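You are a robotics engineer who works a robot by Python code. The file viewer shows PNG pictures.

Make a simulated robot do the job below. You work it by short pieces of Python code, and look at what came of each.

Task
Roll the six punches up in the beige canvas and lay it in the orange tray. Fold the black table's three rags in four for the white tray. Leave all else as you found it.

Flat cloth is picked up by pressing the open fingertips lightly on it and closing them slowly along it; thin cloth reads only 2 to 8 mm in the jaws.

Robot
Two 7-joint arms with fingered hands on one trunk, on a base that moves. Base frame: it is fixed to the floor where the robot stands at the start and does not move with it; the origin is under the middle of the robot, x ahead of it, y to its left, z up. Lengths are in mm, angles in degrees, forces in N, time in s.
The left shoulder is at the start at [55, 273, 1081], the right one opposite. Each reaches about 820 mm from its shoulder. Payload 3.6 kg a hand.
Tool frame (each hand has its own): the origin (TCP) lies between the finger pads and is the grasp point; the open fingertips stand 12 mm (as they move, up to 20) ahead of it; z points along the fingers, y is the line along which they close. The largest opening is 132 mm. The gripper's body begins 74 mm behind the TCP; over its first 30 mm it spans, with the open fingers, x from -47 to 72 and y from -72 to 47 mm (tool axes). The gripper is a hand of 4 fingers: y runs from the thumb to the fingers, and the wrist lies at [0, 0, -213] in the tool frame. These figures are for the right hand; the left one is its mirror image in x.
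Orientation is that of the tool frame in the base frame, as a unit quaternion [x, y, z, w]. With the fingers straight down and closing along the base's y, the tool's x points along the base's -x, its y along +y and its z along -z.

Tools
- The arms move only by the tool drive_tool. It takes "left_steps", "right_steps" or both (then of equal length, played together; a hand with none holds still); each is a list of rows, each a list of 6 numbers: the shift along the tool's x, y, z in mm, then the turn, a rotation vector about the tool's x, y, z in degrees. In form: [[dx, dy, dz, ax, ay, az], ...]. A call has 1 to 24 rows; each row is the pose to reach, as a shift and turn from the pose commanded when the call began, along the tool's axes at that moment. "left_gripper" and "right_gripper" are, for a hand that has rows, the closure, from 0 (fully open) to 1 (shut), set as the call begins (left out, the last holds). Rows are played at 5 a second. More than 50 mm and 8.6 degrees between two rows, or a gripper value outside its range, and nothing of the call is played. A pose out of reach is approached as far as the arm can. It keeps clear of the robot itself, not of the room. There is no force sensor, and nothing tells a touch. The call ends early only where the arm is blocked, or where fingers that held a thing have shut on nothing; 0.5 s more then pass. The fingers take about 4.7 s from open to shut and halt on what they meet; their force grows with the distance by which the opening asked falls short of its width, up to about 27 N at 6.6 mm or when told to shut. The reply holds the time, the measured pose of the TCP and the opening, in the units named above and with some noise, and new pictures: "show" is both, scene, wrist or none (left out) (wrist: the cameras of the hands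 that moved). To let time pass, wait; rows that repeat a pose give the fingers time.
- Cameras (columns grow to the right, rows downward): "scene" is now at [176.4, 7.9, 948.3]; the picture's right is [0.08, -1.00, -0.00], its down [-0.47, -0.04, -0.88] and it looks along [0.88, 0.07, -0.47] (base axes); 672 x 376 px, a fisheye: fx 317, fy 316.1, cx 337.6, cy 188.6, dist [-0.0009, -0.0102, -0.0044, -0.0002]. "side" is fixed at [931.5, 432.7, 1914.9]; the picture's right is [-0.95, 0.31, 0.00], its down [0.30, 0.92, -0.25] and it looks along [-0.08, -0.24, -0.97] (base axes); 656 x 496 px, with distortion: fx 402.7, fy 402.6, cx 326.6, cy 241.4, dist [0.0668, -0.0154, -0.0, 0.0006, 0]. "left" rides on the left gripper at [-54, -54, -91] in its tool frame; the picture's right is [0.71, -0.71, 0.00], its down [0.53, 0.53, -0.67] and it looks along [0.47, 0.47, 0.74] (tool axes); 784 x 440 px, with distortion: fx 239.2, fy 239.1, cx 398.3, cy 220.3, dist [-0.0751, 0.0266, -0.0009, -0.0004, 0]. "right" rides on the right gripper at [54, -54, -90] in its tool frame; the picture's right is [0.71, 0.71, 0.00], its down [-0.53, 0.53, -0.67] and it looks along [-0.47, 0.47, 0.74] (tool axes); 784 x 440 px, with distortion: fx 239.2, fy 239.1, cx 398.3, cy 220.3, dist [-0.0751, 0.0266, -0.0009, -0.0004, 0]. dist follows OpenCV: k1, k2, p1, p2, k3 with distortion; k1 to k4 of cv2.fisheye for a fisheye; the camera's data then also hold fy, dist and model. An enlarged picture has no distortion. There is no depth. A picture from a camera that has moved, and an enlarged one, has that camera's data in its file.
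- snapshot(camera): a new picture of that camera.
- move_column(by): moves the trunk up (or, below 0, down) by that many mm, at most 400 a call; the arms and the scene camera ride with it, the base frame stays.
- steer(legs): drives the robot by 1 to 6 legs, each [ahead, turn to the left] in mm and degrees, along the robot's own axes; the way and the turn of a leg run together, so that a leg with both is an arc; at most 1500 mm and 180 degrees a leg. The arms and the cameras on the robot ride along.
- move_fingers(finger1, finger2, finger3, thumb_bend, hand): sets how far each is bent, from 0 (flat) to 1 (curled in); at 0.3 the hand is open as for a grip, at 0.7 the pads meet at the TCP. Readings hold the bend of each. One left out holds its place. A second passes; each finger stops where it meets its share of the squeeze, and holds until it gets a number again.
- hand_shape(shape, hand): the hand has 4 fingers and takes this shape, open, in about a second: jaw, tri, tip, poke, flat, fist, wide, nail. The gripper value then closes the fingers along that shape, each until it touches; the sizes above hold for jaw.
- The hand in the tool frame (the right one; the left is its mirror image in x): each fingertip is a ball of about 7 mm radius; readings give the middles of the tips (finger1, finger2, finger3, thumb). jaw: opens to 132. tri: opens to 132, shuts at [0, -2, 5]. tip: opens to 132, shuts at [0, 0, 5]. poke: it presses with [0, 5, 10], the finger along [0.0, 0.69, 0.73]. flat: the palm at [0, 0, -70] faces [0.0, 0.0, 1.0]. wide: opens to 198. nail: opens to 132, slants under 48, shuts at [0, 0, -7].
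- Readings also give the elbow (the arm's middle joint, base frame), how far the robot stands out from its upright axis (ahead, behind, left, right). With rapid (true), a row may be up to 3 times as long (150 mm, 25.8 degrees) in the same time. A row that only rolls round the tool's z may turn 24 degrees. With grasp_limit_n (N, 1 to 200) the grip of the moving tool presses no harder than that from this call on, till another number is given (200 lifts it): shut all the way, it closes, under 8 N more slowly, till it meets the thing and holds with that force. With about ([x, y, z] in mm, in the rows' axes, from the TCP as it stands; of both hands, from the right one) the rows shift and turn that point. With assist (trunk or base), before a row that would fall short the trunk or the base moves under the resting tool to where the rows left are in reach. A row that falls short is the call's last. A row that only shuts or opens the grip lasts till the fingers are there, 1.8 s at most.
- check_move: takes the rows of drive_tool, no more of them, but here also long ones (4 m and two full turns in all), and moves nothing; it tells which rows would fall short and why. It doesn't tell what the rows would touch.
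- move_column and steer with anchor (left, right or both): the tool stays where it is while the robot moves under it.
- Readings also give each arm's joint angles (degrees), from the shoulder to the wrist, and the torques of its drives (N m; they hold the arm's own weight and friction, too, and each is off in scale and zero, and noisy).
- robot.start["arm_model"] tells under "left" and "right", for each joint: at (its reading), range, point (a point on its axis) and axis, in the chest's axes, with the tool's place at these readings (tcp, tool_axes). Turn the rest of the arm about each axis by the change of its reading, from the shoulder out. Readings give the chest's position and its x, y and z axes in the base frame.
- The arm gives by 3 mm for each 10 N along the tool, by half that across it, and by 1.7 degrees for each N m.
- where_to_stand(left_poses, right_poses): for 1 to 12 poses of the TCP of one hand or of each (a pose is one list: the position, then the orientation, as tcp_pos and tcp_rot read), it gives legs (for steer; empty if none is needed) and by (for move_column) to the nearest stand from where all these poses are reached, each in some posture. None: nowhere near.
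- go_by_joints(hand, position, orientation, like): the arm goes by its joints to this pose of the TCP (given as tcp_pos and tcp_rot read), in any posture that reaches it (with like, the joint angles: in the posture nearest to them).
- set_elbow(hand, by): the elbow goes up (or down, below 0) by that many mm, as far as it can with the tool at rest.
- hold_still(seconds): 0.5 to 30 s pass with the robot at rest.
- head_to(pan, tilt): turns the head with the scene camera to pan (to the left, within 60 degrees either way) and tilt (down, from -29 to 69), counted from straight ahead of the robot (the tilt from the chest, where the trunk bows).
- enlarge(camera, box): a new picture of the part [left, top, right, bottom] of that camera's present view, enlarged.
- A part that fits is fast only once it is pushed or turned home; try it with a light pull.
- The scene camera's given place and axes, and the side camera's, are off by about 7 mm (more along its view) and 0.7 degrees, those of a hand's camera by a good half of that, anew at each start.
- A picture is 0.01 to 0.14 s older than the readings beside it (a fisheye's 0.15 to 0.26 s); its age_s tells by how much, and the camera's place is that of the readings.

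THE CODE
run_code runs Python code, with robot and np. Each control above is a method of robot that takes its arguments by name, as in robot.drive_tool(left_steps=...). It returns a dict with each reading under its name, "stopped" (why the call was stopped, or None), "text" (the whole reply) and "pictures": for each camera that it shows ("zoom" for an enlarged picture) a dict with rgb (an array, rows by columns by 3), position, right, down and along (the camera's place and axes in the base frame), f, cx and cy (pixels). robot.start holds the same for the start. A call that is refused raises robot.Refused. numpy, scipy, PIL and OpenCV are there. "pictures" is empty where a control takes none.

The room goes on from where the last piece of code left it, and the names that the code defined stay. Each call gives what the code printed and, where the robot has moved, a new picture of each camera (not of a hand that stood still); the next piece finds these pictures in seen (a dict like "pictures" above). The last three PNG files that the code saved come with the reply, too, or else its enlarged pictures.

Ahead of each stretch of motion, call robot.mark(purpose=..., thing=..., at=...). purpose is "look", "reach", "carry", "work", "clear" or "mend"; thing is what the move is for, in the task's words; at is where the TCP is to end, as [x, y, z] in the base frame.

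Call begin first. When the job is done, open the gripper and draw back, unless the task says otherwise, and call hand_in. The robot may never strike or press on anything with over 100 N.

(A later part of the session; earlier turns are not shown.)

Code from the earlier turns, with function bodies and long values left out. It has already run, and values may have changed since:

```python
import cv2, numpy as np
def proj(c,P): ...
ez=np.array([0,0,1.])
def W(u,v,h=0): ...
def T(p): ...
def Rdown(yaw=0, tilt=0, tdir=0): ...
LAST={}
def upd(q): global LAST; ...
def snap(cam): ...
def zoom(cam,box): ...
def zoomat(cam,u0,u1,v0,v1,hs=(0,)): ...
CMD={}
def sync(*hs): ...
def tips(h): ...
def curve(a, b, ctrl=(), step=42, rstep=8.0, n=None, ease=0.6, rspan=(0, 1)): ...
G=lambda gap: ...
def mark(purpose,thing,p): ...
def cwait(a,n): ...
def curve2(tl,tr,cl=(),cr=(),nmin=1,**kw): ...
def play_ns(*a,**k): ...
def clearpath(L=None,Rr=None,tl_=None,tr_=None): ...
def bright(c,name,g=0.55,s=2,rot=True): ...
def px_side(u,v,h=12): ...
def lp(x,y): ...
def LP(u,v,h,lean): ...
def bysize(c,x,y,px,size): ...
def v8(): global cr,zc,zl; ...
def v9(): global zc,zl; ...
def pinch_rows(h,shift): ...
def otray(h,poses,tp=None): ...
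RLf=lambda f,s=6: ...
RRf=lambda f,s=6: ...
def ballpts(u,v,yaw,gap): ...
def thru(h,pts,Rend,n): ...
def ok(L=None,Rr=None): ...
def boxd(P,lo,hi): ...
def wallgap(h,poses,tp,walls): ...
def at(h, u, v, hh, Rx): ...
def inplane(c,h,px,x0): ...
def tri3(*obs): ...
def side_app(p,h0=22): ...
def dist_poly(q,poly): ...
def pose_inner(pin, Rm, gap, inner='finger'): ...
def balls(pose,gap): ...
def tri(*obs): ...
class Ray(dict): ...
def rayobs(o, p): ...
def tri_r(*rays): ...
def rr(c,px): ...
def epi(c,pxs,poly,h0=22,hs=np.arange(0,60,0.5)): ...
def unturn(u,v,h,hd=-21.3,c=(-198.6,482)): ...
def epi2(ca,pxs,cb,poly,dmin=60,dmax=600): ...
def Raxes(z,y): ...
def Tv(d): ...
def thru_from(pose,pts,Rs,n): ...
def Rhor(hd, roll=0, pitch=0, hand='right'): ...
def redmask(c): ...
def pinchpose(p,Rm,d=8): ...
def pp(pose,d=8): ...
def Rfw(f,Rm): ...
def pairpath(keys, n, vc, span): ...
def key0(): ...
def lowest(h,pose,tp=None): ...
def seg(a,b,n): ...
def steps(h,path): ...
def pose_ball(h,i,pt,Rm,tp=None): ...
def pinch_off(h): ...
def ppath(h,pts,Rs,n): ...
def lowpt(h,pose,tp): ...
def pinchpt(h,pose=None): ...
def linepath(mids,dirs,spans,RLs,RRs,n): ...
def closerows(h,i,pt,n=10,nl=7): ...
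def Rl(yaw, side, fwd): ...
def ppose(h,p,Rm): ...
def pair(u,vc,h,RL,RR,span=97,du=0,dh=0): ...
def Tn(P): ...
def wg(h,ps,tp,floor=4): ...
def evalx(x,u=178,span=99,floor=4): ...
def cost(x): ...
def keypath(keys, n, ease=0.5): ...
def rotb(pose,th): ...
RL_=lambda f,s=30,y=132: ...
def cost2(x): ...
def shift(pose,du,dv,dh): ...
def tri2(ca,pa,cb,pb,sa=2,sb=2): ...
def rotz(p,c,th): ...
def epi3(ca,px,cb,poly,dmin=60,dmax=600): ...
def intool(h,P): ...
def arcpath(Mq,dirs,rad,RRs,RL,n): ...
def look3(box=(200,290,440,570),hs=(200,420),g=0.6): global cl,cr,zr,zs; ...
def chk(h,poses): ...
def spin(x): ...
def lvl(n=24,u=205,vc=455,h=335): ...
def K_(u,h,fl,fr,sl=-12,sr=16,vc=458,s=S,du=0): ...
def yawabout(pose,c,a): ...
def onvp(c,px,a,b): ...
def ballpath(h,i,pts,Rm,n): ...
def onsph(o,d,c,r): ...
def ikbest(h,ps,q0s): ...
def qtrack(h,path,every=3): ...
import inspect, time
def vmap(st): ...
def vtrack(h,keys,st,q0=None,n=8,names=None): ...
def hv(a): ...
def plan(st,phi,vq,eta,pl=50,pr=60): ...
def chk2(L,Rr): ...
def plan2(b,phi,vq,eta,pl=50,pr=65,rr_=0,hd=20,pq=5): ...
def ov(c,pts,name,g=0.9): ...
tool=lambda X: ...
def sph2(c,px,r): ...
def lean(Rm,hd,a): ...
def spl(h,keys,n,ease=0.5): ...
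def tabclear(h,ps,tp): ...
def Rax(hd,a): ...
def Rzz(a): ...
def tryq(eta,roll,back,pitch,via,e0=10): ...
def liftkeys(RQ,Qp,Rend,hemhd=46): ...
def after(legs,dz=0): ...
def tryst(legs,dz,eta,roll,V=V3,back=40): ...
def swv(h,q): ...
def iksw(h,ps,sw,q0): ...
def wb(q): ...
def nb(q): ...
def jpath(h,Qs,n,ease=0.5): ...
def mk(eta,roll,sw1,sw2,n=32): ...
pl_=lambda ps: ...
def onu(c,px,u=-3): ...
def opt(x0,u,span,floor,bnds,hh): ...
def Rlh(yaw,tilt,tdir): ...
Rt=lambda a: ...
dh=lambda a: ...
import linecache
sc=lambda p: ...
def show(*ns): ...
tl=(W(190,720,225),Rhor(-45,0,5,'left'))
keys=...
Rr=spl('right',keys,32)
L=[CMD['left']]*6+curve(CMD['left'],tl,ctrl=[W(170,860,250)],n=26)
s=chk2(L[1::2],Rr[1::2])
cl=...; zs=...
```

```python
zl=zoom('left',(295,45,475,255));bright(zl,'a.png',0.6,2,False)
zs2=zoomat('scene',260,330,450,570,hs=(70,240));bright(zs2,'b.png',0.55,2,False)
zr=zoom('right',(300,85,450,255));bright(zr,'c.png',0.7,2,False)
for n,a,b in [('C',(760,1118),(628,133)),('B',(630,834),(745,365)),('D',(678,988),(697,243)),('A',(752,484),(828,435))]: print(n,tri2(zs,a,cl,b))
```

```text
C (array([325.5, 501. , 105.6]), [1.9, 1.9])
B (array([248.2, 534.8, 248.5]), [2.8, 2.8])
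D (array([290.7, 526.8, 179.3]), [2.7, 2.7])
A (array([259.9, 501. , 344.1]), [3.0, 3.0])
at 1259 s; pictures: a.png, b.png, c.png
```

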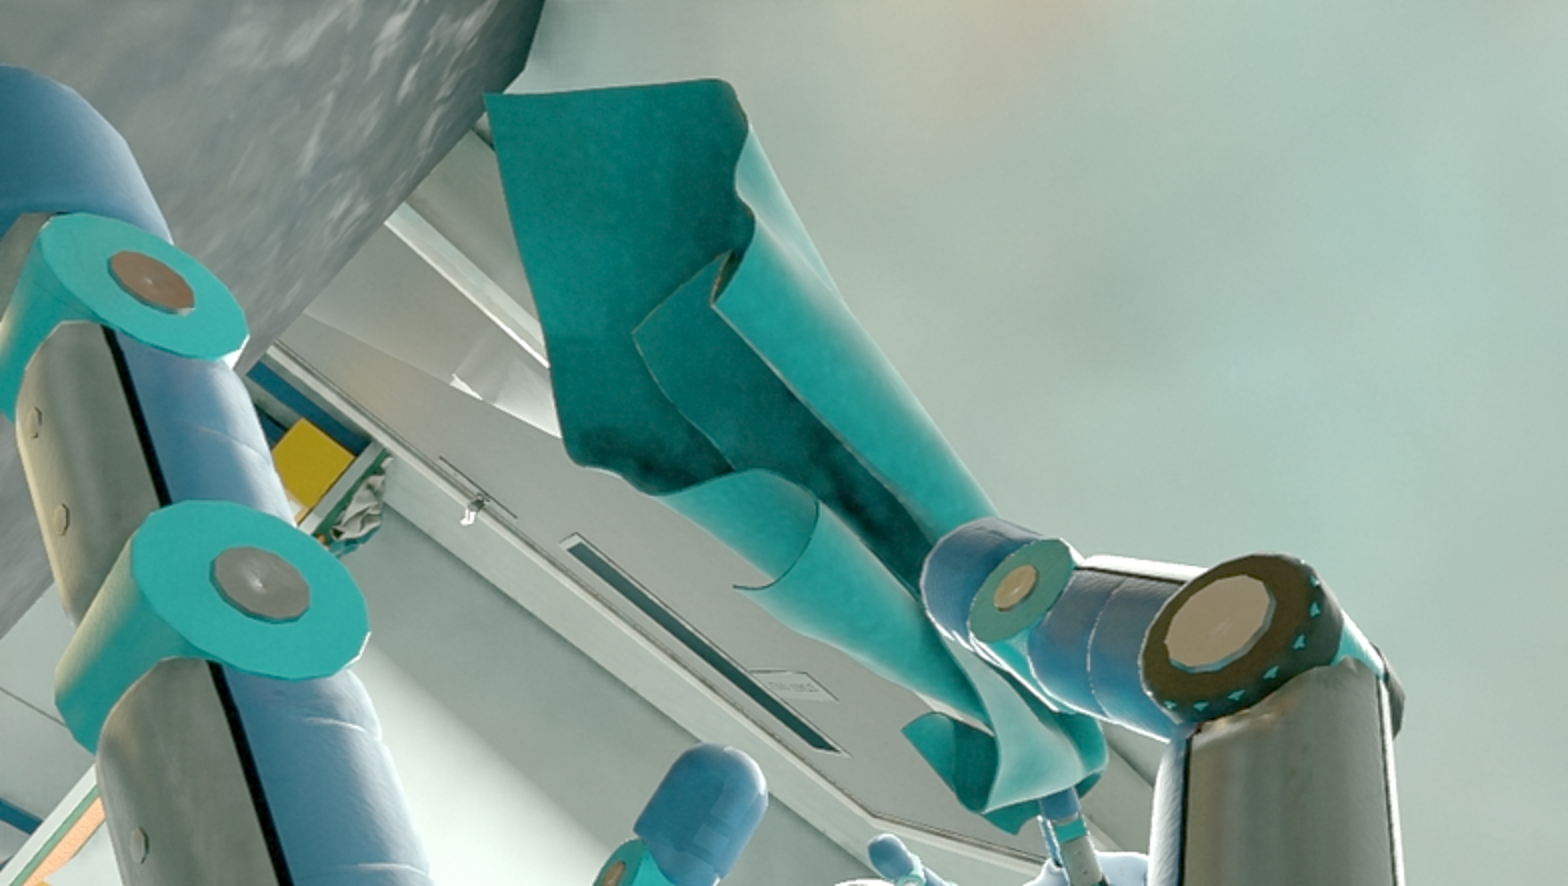

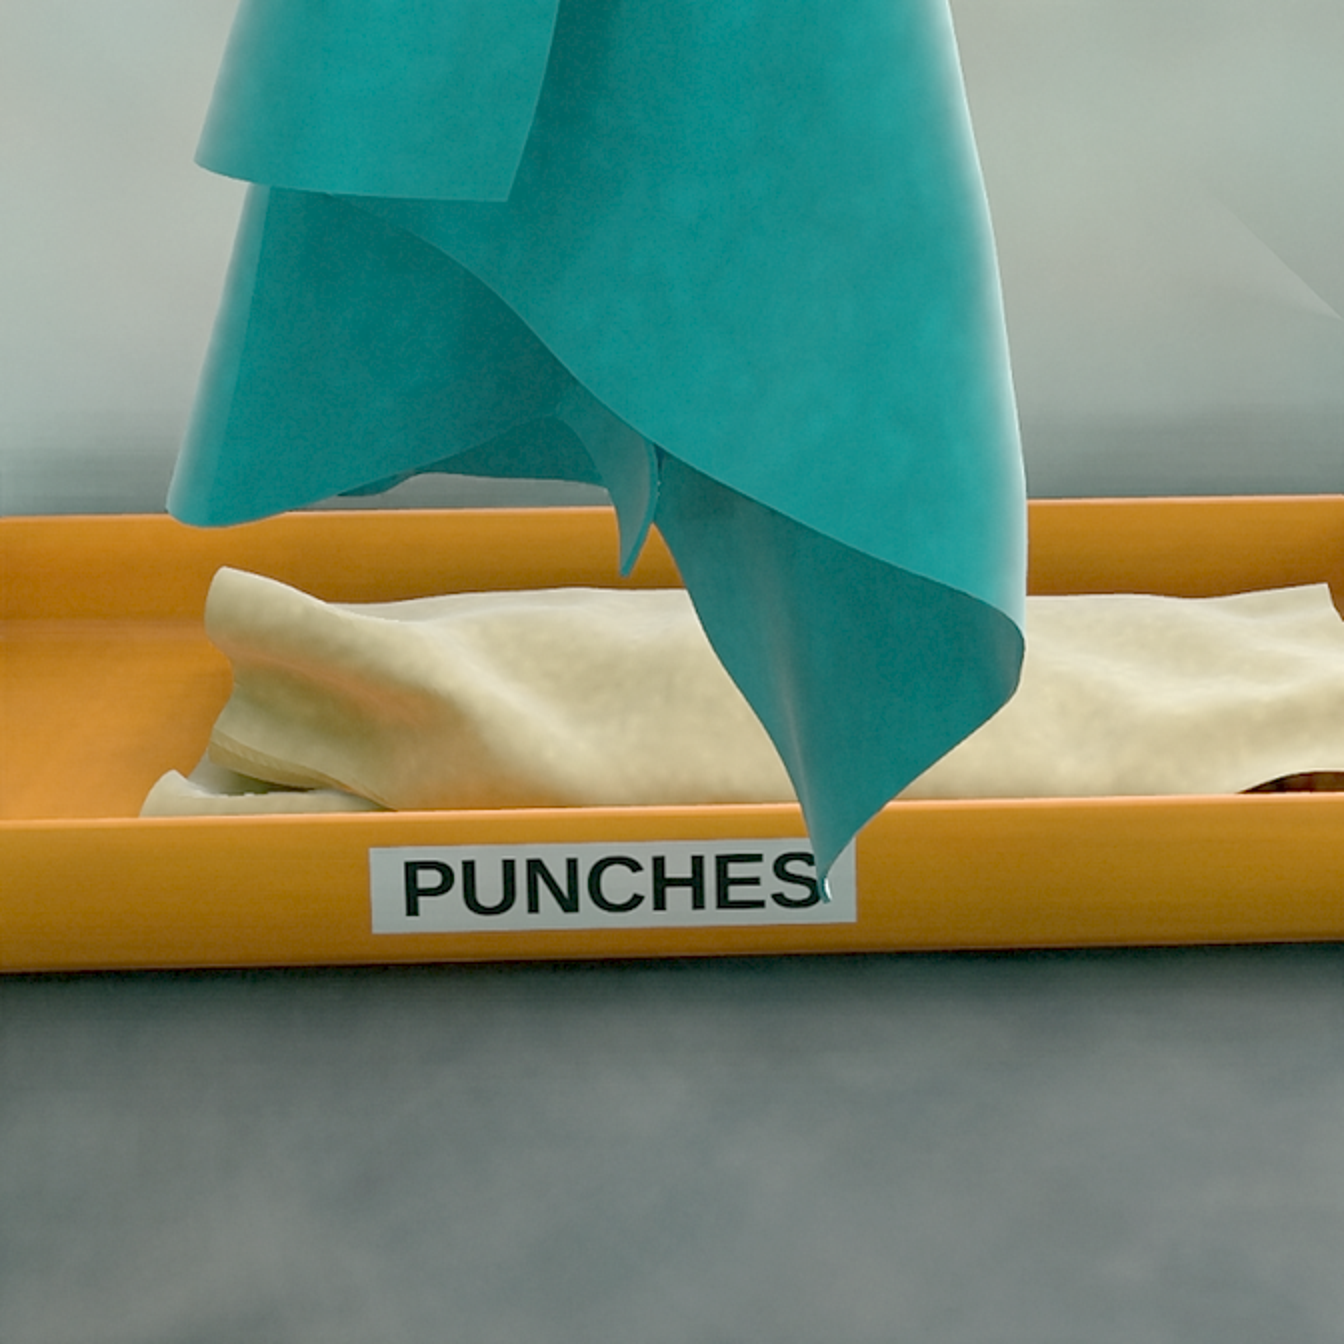

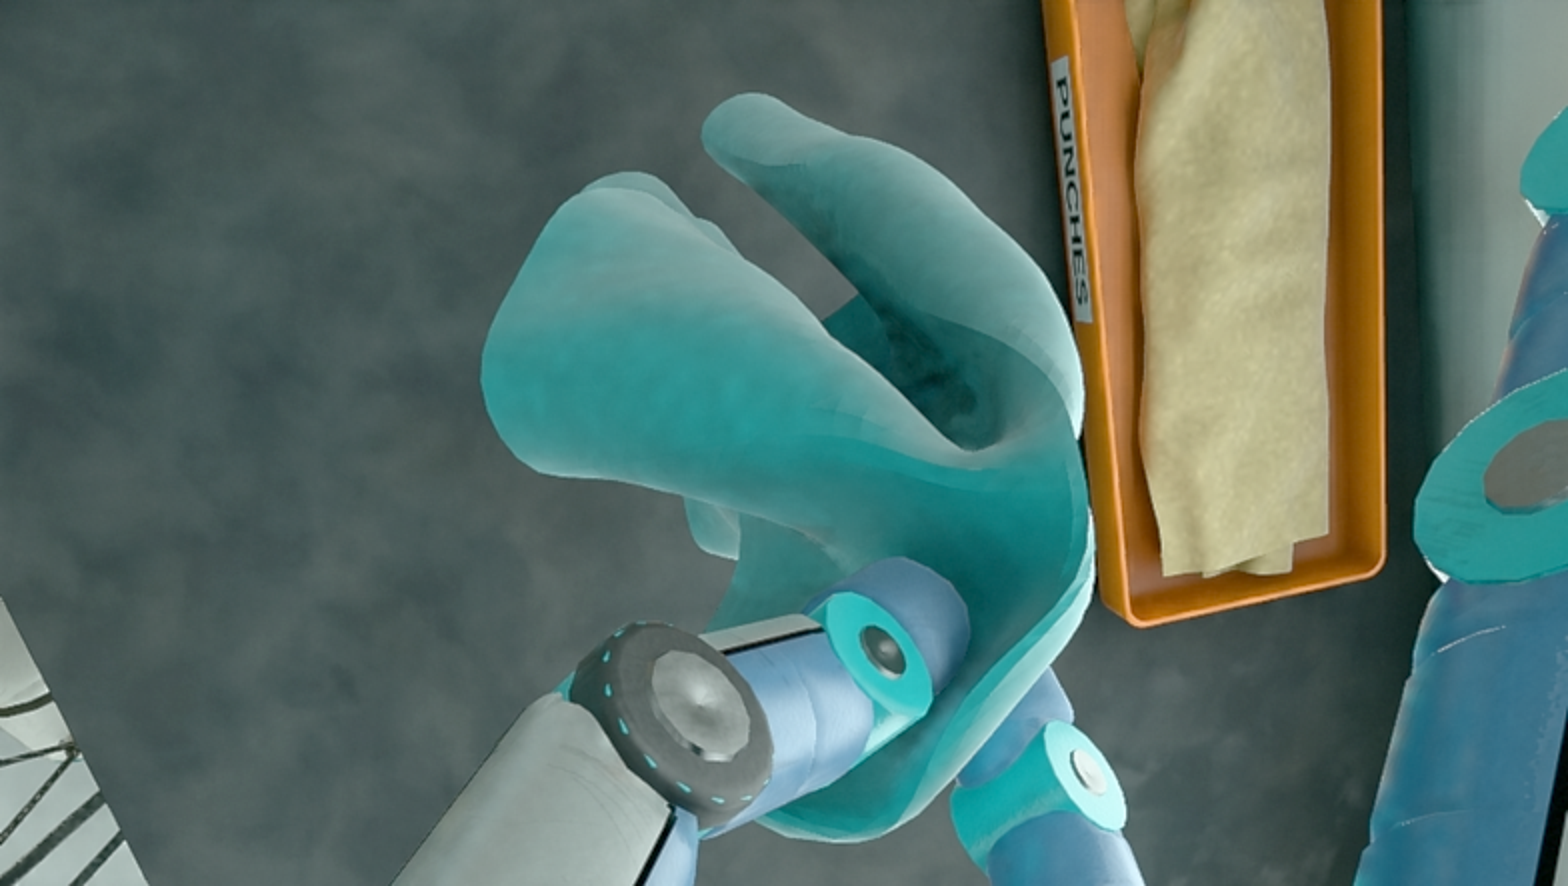

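```python
print('B hem');epi2(zl,sc([(735,587),(760,588),(790,570),(812,535),(817,505)]),zs2,sc([(510,200),(420,198),(330,193),(260,183),(210,172),(195,160)]),150,400)
print('B->C');epi2(zl,sc([(760,468),(720,475),(660,495),(610,470),(575,460),(555,400),(540,310),(510,190),(485,95)]),zs2,sc([(260,170),(340,195),(420,235),(520,320),(600,405),(660,452),(800,525),(950,590),(1010,620),(1024,660),(1010,700),(900,790),(850,850),(825,900)]),150,450)
print('C->D');epi2(zl,sc([(520,95),(560,92),(620,87),(680,82),(725,80)]),zs2,sc([(825,900),(800,820),(770,740),(710,640),(675,555),(655,520)]),150,480)
print('B vertical');epi2(zl,sc([(735,587),(760,612),(800,637),(850,660),(900,685)]),zs,sc([(630,834),(648,760),(665,670),(685,570),(705,490)]),150,480)
```

```text
B hem
[367.5, 293.5] 0.1 [246.  547.4 247.7]
[380.0, 294.0] 0.1 [246.2 562.7 250. ]
[395.0, 285.0] 9.5 [253.6 570.6 251.8]
[406.0, 267.5] 18.3 [264.6 574.3 250. ]
[408.5, 252.5] 10.4 [271.8 575.6 245.7]
B->C
[380.0, 234.0] 0.2 [278.2 551.6 231.4]
[360.0, 237.5] 0.4 [272.  540.9 225. ]
[330.0, 247.5] 0.2 [259.1 526.5 216.4]
[305.0, 235.0] 0.1 [260.4 507.5 201.7]
[287.5, 230.0] 0.0 [260.4 490.1 192.3]
[277.5, 200.0] 0.3 [276.3 475.9 175.8]
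[270.0, 155.0] 0.6 [298.2 472.7 154.1]
[255.0, 95.0] 0.5 [315.2 489.3 126.4]
[242.5, 47.5] 0.2 [328.2 498.2 106.1]
C->D
[260.0, 47.5] 0.6 [332.5 506.1 114.3]
[280.0, 46.0] 0.7 [340.2 511.2 122.3]
[310.0, 43.5] 0.2 [350.6 520.7 134.6]
[340.0, 41.0] 0.5 [361.8 528.8 146.6]
[362.5, 40.0] 40.9 [371.1 533.2 155.8]
B vertical
[367.5, 293.5] 0.2 [250.5 532.5 251.4]
[380.0, 306.0] 0.0 [250.5 529.4 263.8]
[400.0, 318.5] 0.3 [254.2 525.7 281.4]
[425.0, 330.0] 0.1 [261.1 521.6 303. ]
[450.0, 342.5] 0.3 [268.5 516.1 327.5]
at 1259 s; pictures: none, as the robot has not moved
```

```python
def rotuv(p,c,th,c2=None):
    a=np.radians(th);d=np.array(p,float)-np.array(c,float);c2=np.array(c if c2 is None else c2,float)
    return c2+np.array([d[0]*np.cos(a)-d[1]*np.sin(a),d[0]*np.sin(a)+d[1]*np.cos(a),d[2]])
P0=pinchpt('right');print(P0)
zr0=CMD['right'][1].apply([0,0,1])
for P1,tilt,td in [((285,470,478),26,140),((285,470,478),26,95),((285,470,478),26,75)]:
    tr=ppose('right',P1,Rdown(-56,tilt,td))
    Cn=rotuv((327,499,106),P0,90,P1)
    Rg=Rhor(-49,26,-18,'left');pg=pinchpose(Cn+[0,0,21],Rg,6);tl=(pg[0]-Rg.apply([0,0,75]),Rg)
    L,Rr=curve2(tl,tr,rstep=4.5)
    print(Cn.round(),len(L),chk2(L+[pg],Rr)[:400]);print([int(wg('left',p,LAST['left_fingertips'])) for p in L[::3]+[pg]])
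cp=np.array(LAST['chest position']);ca=LAST['chest axes']
qtrack('left',L+[pg],4);qtrack('right',Rr,4)
```

```text
[289.2 507.8 415.4]
[294. 508. 169.] 23 right hand would fall short: row 20, 21, 22, 23, 24 (row 20: joint 2 at its end (1 is at the shoulder); short by 3.0 mm and 4.0 degrees; another posture of the arm reaches the last pose; with assist the robot looks for a place from which the rows are in reach)
[73, 66, 70, 63, 37, 22, 15, -1, 29]
[294. 508. 169.] 22 every row is in reach
[72, 66, 71, 59, 33, 22, 10, -7, 29]
[294. 508. 169.] 22 every row is in reach
[72, 66, 71, 59, 33, 22, 10, -7, 29]
left 3 [199. 695. 215.] [ 30.  36. -42. 103. -64.  26.  27.] 0.3 elbow [-222.  939.  197.] wrist [ 52. 849. 220.]
left 7 [209. 666. 204.] [ 27.  28. -41.  99. -61.  28.  22.] 0.0 elbow [-212.  905.  172.] wrist [ 65. 823. 193.]
left 11 [219. 635. 192.] [ 25.  20. -39.  92. -57.  31.  17.] 0.0 elbow [-201.  864.  150.] wrist [ 79. 794. 164.]
left 15 [230. 605. 180.] [ 23.  11. -37.  85. -54.  35.  11.] 0.0 elbow [-190.  822.  136.] wrist [ 93. 763. 136.]
left 19 [239. 579. 169.] [ 22.   4. -36.  77. -50.  39.   6.] 0.0 elbow [-179.  784.  130.] wrist [105. 733. 110.]
left 22 [290. 512. 188.] [ 30.  -9. -34.  63. -49.  39.   1.] 0.1 elbow [-123.  731.  154.] wrist [157. 665. 122.]
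right 3 [283. 503. 432.] [-59. 144.  91. 108. 109. -70. 132.] 0.3 elbow [195. 137. 592.] wrist [226. 424. 621.]
right 7 [282. 494. 443.] [-61. 142.  93. 107. 111. -71. 113.] 0.0 elbow [194. 126. 587.] wrist [231. 409. 632.]
right 11 [281. 485. 455.] [-62. 140.  96. 106. 114. -73.  93.] 0.0 elbow [193. 116. 583.] wrist [238. 396. 643.]
right 15 [280. 476. 467.] [-63. 139.  99. 104. 116. -75.  73.] 0.3 elbow [193. 110. 580.] wrist [245. 385. 656.]
right 19 [279. 468. 477.] [-64. 139. 101. 102. 119. -79.  56.] 0.3 elbow [192. 108. 579.] wrist [251. 377. 668.]
right 21 [279. 464. 482.] [-64. 139. 101. 101. 120. -80.  48.] 0.2 elbow [192. 108. 579.] wrist [254. 374. 674.]
at 1259 s; pictures: scene, side
```

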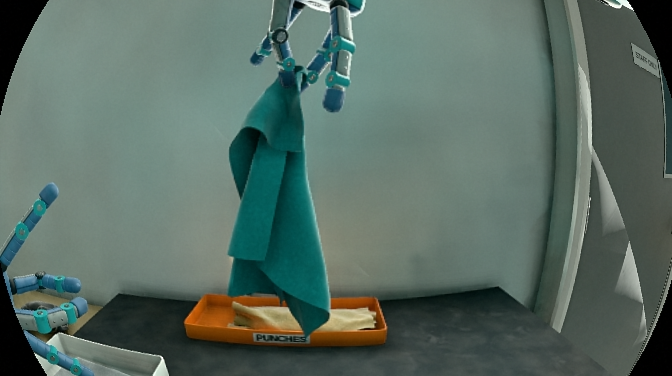

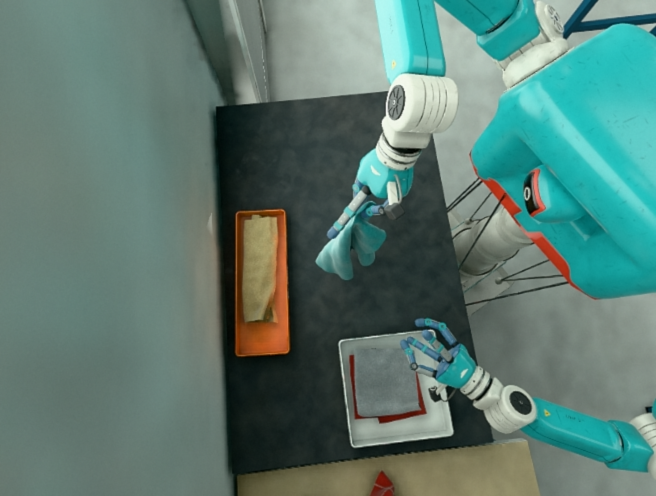

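```python
P1=(285,470,500);tr=ppose('right',P1,Rdown(-56,26,95))
Cn=rotuv((327,499,106),P0,90,P1)
Rg=Rhor(-49,24,-14,'left');pg=pinchpose(Cn+[0,0,21],Rg,6);tl=(pg[0]-Rg.apply([0,0,80])+ez*8,Rg)
L,Rr=curve2(tl,tr,rstep=4.2)
s=chk2(L,Rr);cw=[int(wg('left',p,LAST['left_fingertips'])) for p in L[::3]+[tl,pg]];print(len(L),s[:300],cw,min(clearpath(L,Rr)))
if s.startswith('every') and min(cw)>25:
    mark('reach','teal rag: first corner',pg[0]);play_ns(L,Rr);time.sleep(2.8)
    zs=zoomat('scene',230,350,420,590,hs=(150,330));bright(zs,'a.png',0.6,2,False)
    zl=zoom('left',(290,60,520,280));bright(zl,'b.png',0.7,2,False)
    zd=zoomat('side',190,390,400,620,hs=(150,400));bright(zd,'c.png',0.8,2,False)
```

```text
24 every row is in reach [74, 71, 76, 84, 65, 52, 47, 48, 41, 60] 214
left tcp [239.7 570.6 198.6] err [ 0.6 -0.2 -0.1] rot err 0.3 gap 36.0 tip h [116.1 209.3 280.3 190.4] q [ 25.   8. -40.  85. -54.  31.  16.]
right tcp [279.6 464.7 505.4] err [-0.2  0.8  0.5] rot err 0.3 gap 0.0 tip h [535.5 498.3 473.  502.3] q [-52. 141.  86.  90. 136. -82.  39.]
at 1267 s; pictures: scene, right, left, side, a.png, b.png, c.png
```

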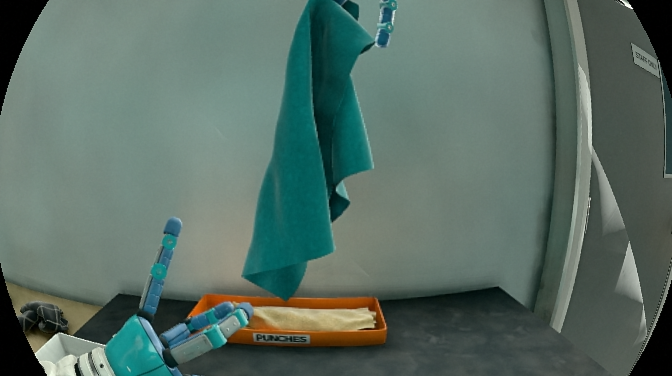

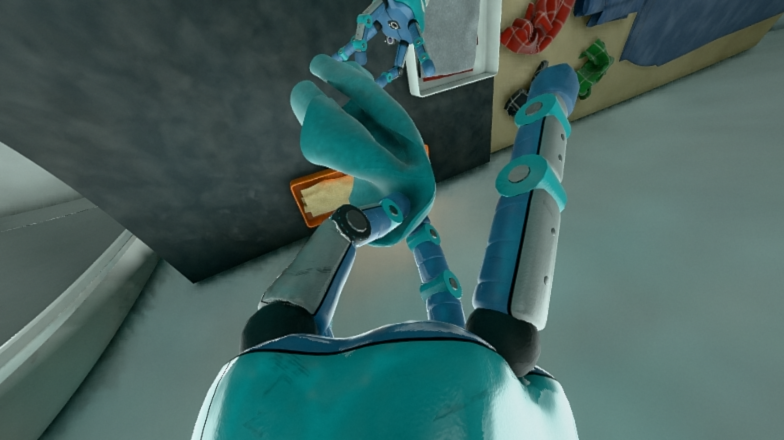

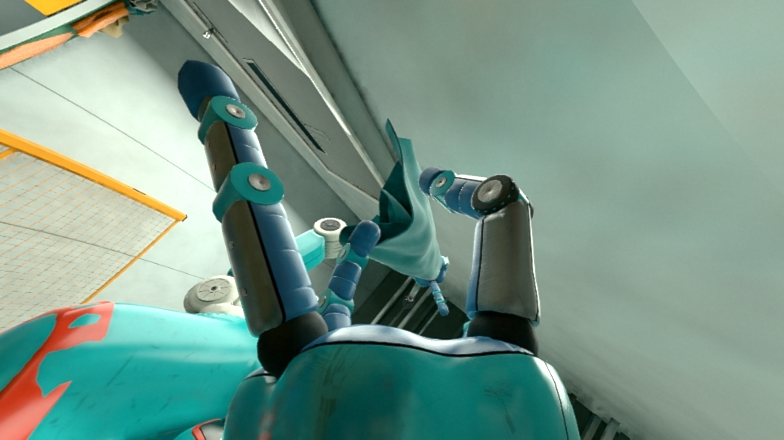

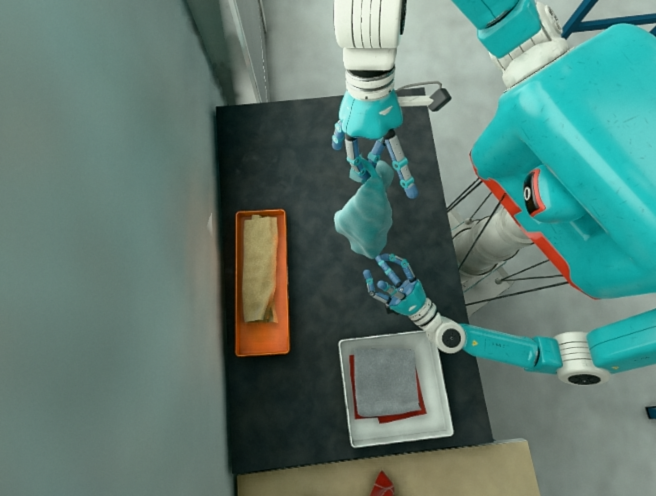

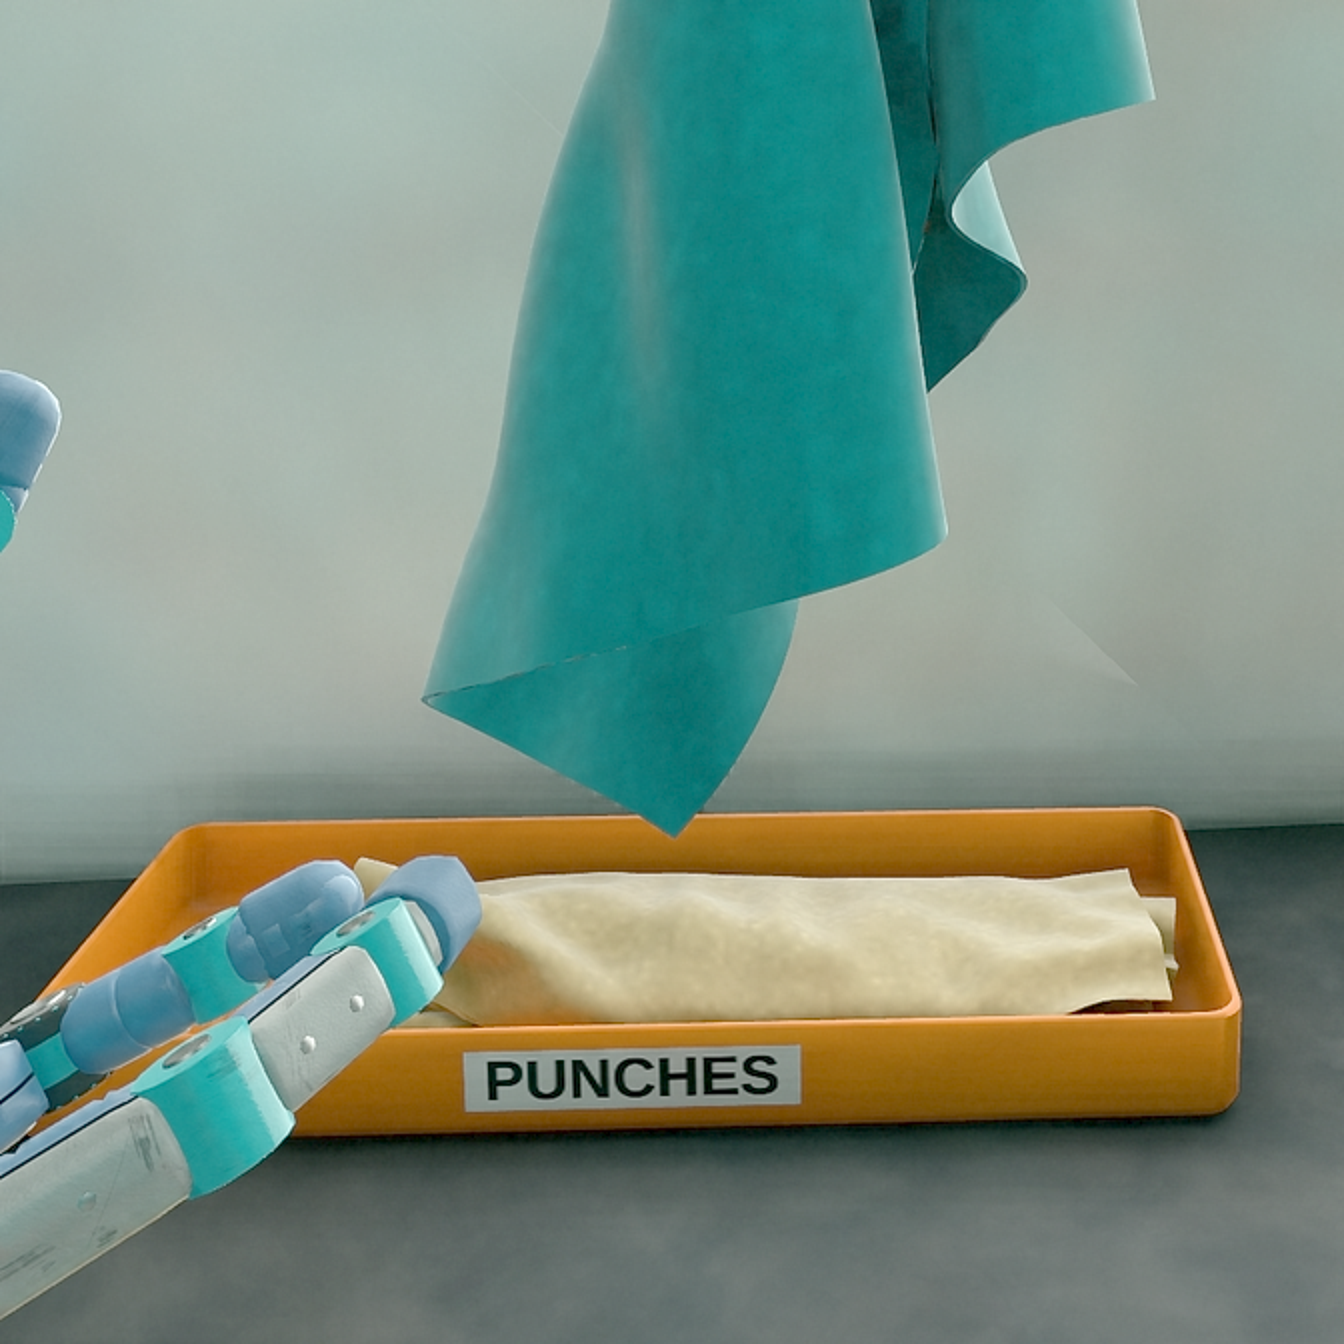

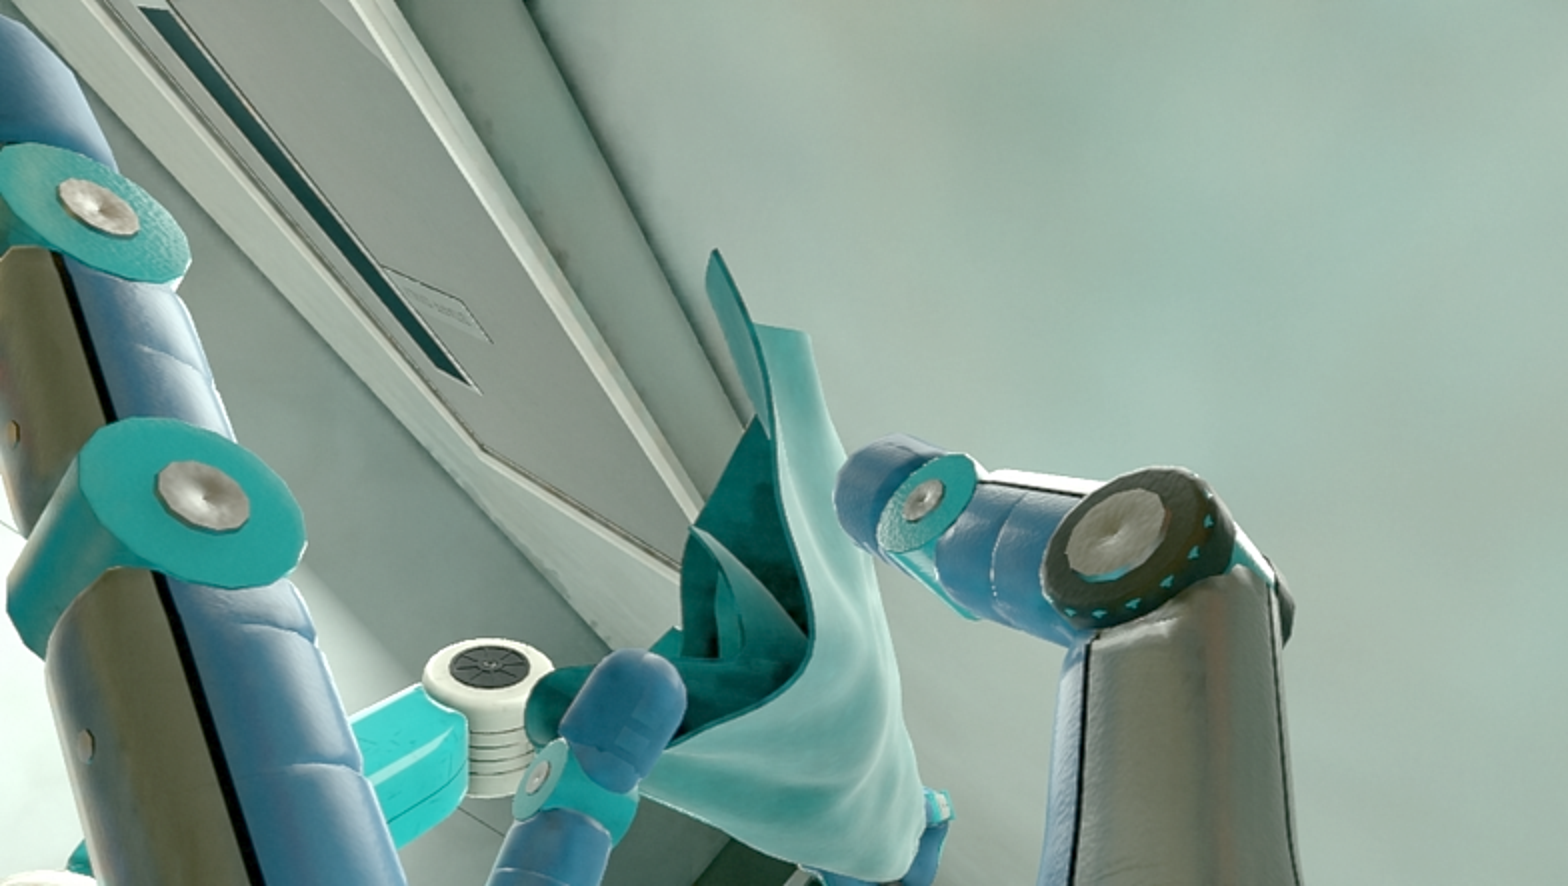

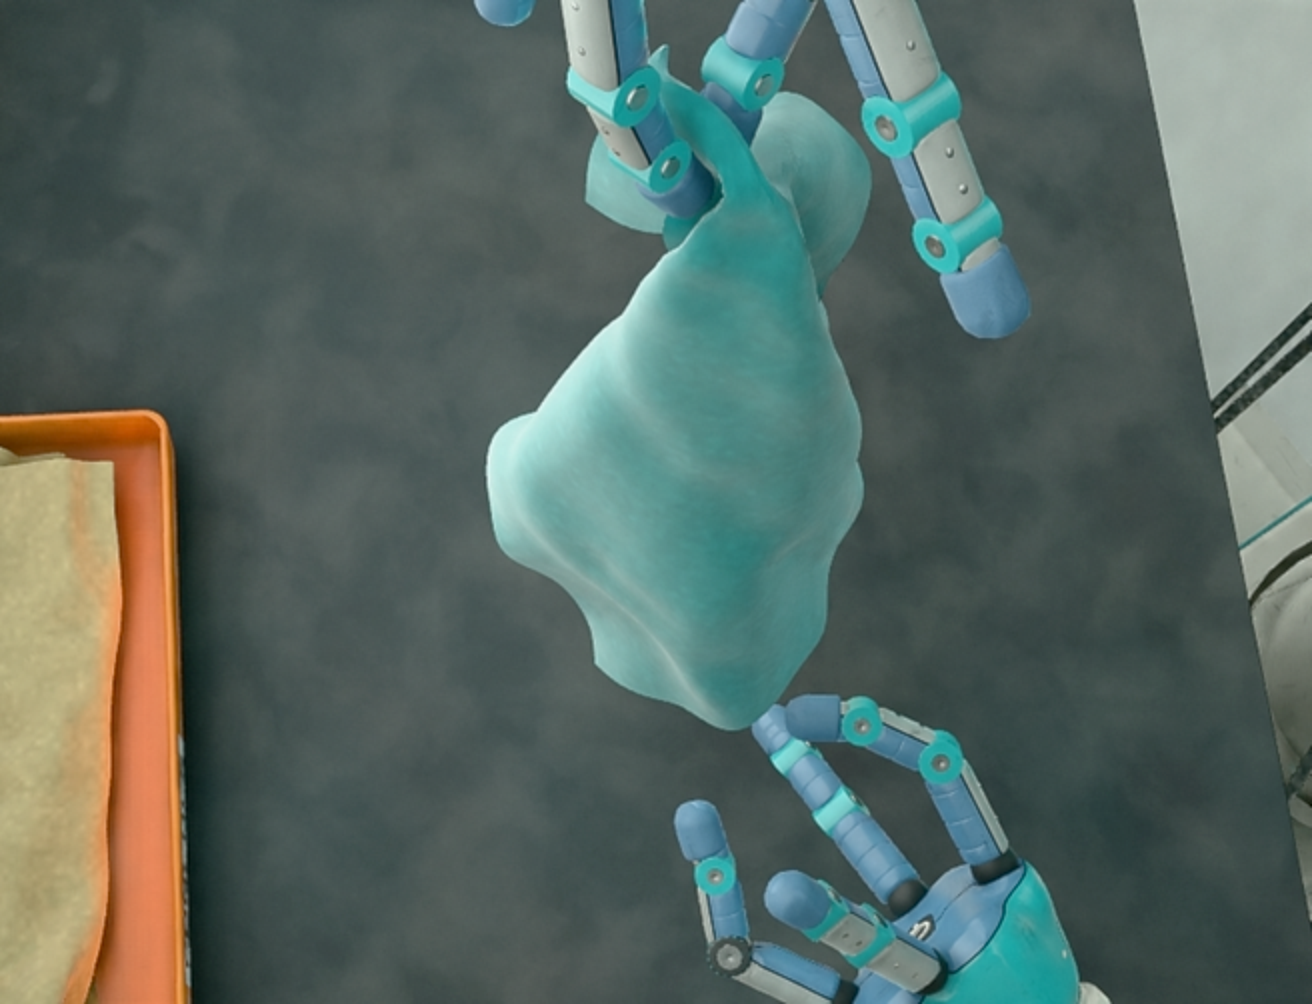

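```python
print(tri2(zs,(677,836),zl,(716,249)),tri2(zs,(677,836),zd,(597,665)),tri2(zl,(716,249),zd,(597,665)))
print('Y hem');epi2(zl,sc([(716,249),(740,300),(762,360),(775,450),(790,540),(812,630)]),zs,sc([(677,836),(600,792),(520,752),(460,722),(422,698)]),100,300)
print('Y hem side');epi2(zd,sc([(597,665),(640,690),(690,712),(735,730)]),zs,sc([(677,836),(600,792),(520,752),(460,722),(422,698)]),600,1200)
print('X hem side');epi2(zd,sc([(597,665),(590,620),(572,585),(530,565),(497,535)]),zs,sc([(677,836),(720,780),(760,715),(790,650),(798,600)]),600,1200)
print(T(tips('left')).round())
for c_,n in((zs,'scene'),(zl,'left'),(zd,'side')): print(n,(2*proj(c_,tips('left'))).round().tolist())
```

```text
(array([285.9, 520.3, 185.8]), [2.0, 2.0]) (array([289.1, 521.2, 181.8]), [1.9, 1.9]) (array([287.6, 523.3, 186.3]), [1.8, 1.8])
Y hem
[358.0, 124.5] 0.6 [286.  522.5 186.6]
[370.0, 150.0] 0.6 [282.6 528.6 192.2]
[381.0, 180.0] 0.5 [278.2 534.5 199.1]
[387.5, 225.0] 0.5 [269.2 541.6 208.1]
[395.0, 270.0] 0.6 [260.5 548.7 217.8]
[406.0, 315.0] 0.7 [252.3 556.8 228.1]
Y hem side
[298.5, 332.5] 0.2 [289.1 523.9 185.4]
[320.0, 345.0] 0.2 [277.3 537.5 201.1]
[345.0, 356.0] 0.3 [263.5 549.9 216.6]
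[367.5, 365.0] 7.2 [251.4 559.7 228.7]
X hem side
[298.5, 332.5] 10.2 [288.7 523.  181.5]
[295.0, 310.0] 0.3 [290.4 510.  194.2]
[286.0, 292.5] 0.1 [296.3 500.7 208.3]
[265.0, 282.5] 0.1 [310.5 495.6 220.5]
[248.5, 267.5] 28.4 [320.2 484.1 220.4]
[[220. 533. 116.]
 [224. 554. 209.]
 [249. 619. 280.]
 [261. 580. 190.]]
scene [[564.0, 1456.0], [412.0, 897.0], [-2.0, 407.0], [309.0, 891.0]]
left [[-59.0, 64.0], [639.0, 693.0], [1150.0, 962.0], [903.0, 497.0]]
side [[772.0, 714.0], [806.0, 716.0], [790.0, 888.0], [700.0, 815.0]]
at 1267 s; pictures: none, as the robot has not moved
```

```python
Rg=Rhor(-53,22,-16,'left');pg=pinchpose((284,520,208),Rg,6)
L=curve(CMD['left'],pg,ctrl=[pg[0]-Rg.apply([0,0,40])],n=8)
s=chk2(L,None);print(s,[int(wg('left',p,LAST['left_fingertips'])) for p in L])
if s.startswith('every'):
    mark('reach','teal rag: first corner',pg[0]);play_ns(L,None);time.sleep(0.5);print(T(tips('left')).round())
    zs=zoomat('scene',250,310,470,580,hs=(160,270));bright(zs,'a.png',0.6,2,False)
    zl=zoom('left',(290,100,500,280));bright(zl,'b.png',0.7,2,False)
```

```text
every row is in reach [40, 38, 38, 38, 39, 40, 42, 44]
left tcp [280.4 523.8 206.3] err [-0.1 -0.8 -0. ] rot err 0.7 gap 36.0 tip h [123.3 216.4 288.  198.9] q [ 32.  -3. -37.  70. -52.  37.   8.]
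[[262. 487. 123.]
 [264. 508. 216.]
 [289. 573. 288.]
 [303. 532. 199.]]
at 1269 s; pictures: scene, left, side, a.png, b.png
```

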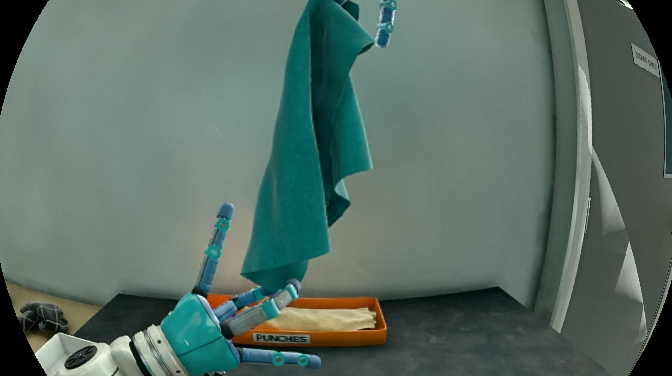

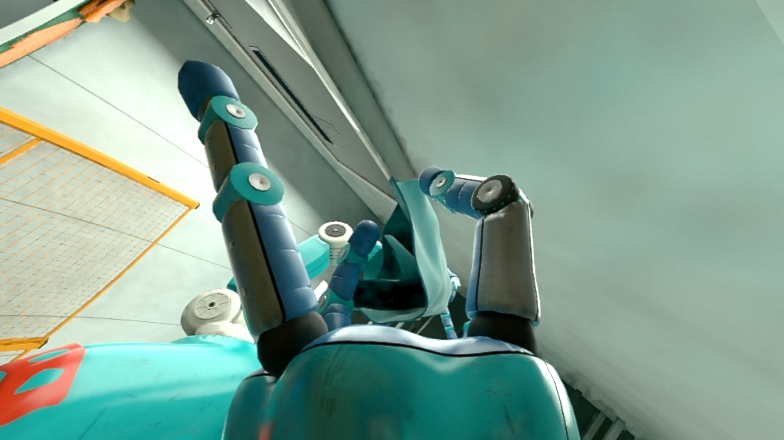

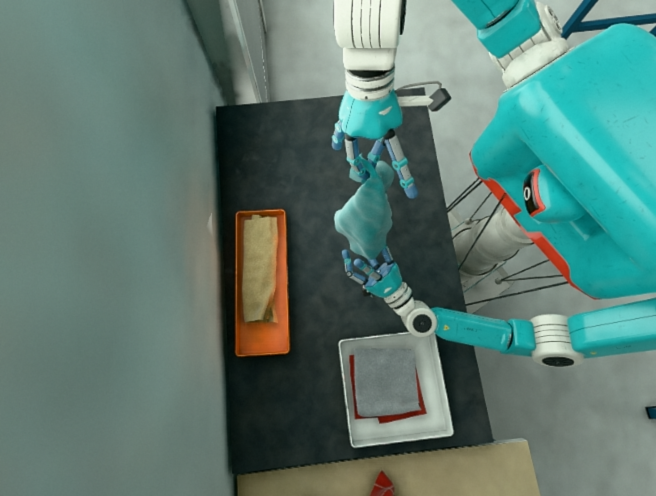

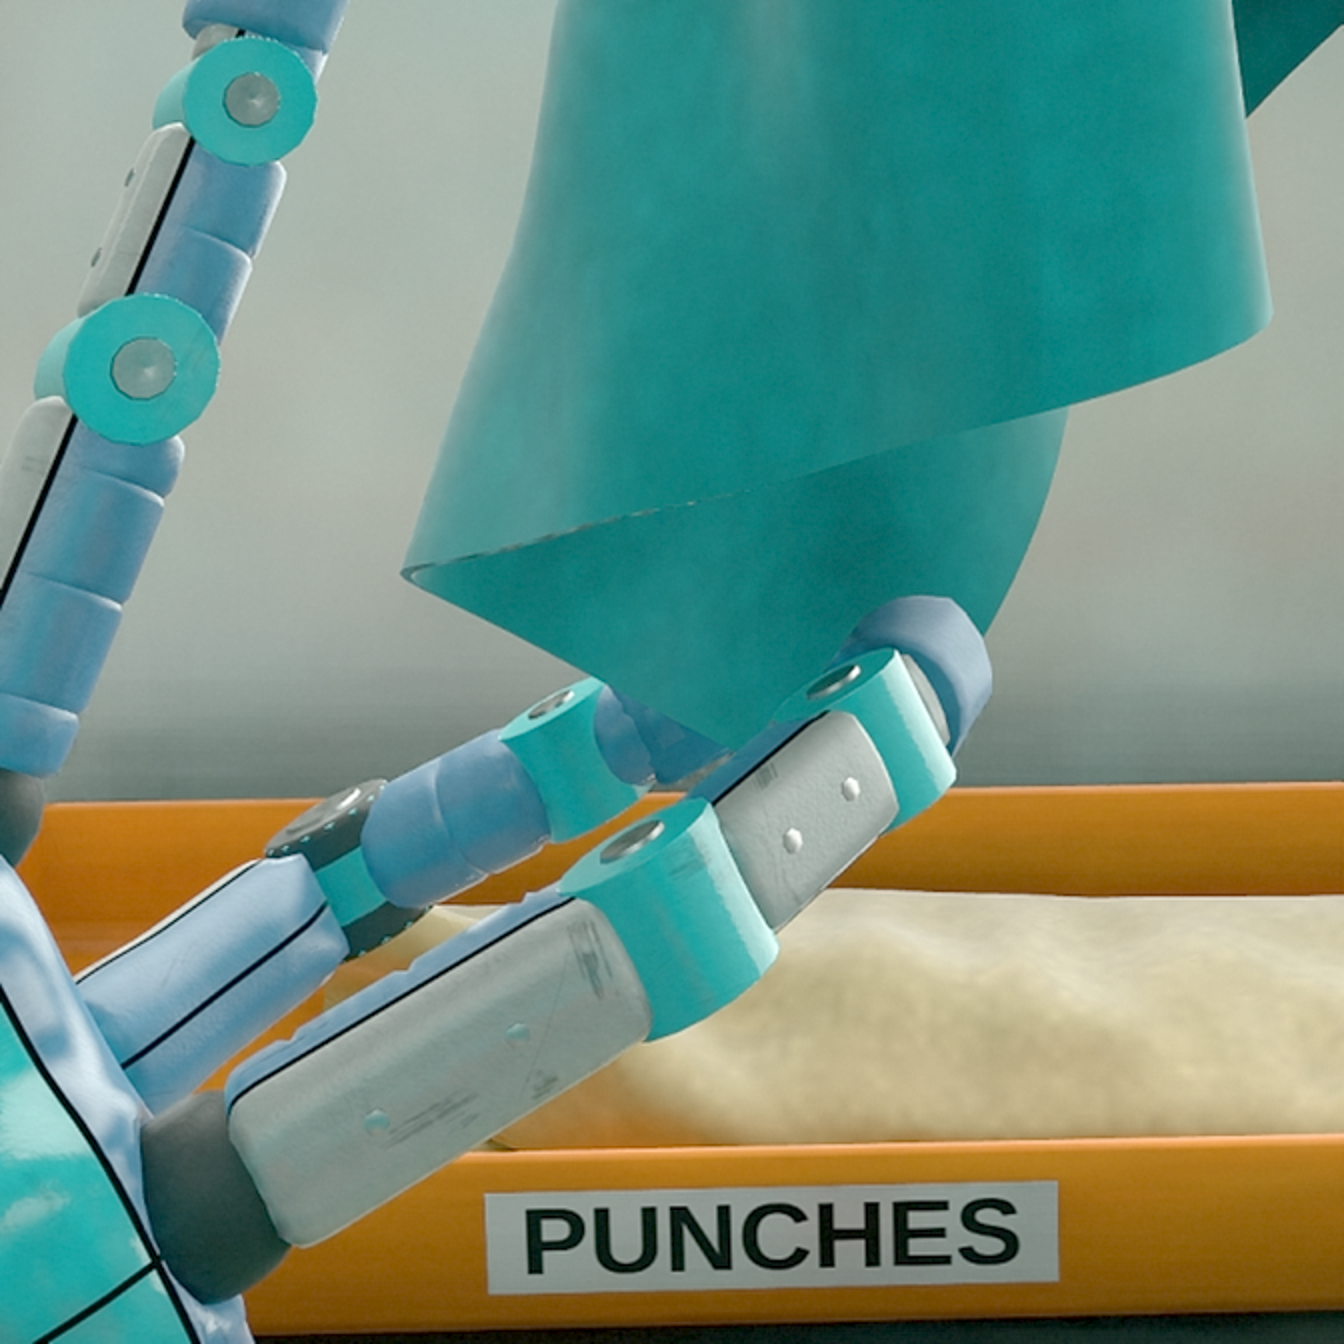

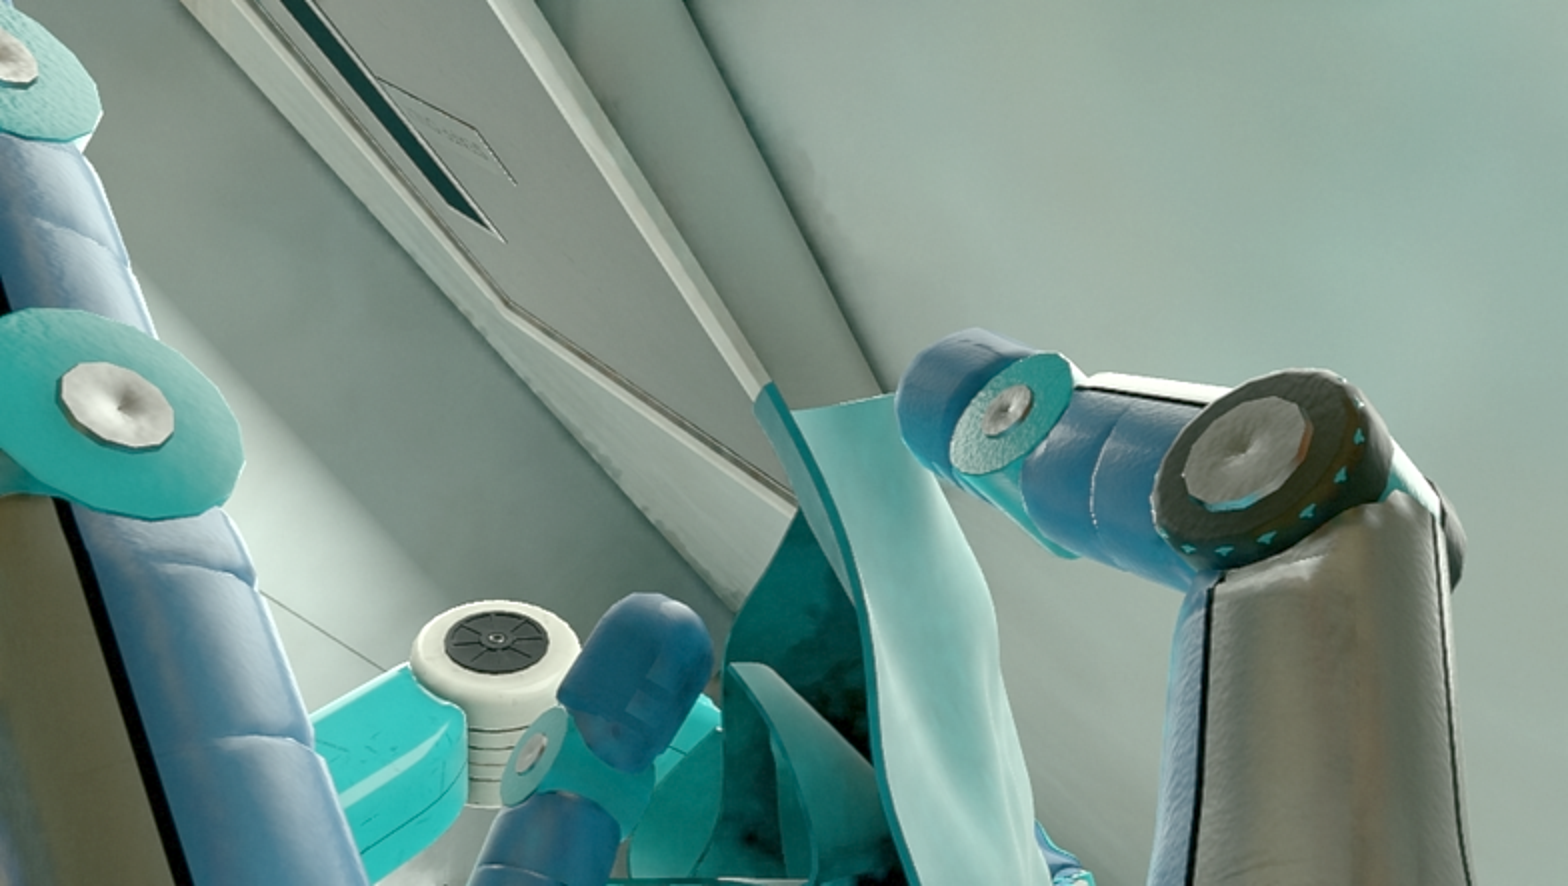

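```python
Cp=W(287,522,186);print(2*proj(zl,Cp),intool('left',Cp))
o,d=rr(zl,(762/2,385/2));t=(Cp-o)@d;print(T(o+t*d),intool('left',o+t*d))
for dt in(-4,4): print(T(o+(t+dt)*d).round(1),intool('left',o+(t+dt)*d))
print(2*proj(zs,tips('left')).round(),2*proj(zs,Cp),2*proj(zs,W(284,520,208)))
epi2(zl,sc([(835,520),(860,600),(875,690),(885,790)]),zs,sc([(830,800),(735,750),(600,678),(500,620),(410,575)]),60,200)
```

```text
[761.5 401.1] [-17.8 -11.9  -0.4]
[288.1 521.5 185.1] [-18.6 -12.8   0.4]
[287.1 524.2 182.4] [-20.  -14.4  -3. ]
[289.  518.7 187.9] [-17.2 -11.3   3.8]
[[1142. 1450.]
 [ 934.  638.]
 [ 324.  -78.]
 [ 744.  640.]] [821.5 807.5] [833.3 633.4]
[417.5, 260.0] 1.1 [283.7 531.2 194.8]
[430.0, 300.0] 0.0 [280.  535.8 200.2]
[437.5, 345.0] 0.8 [274.8 540.2 206.1]
[442.5, 395.0] 0.1 [268.5 544.8 212.6]
at 1269 s; pictures: none, as the robot has not moved
```

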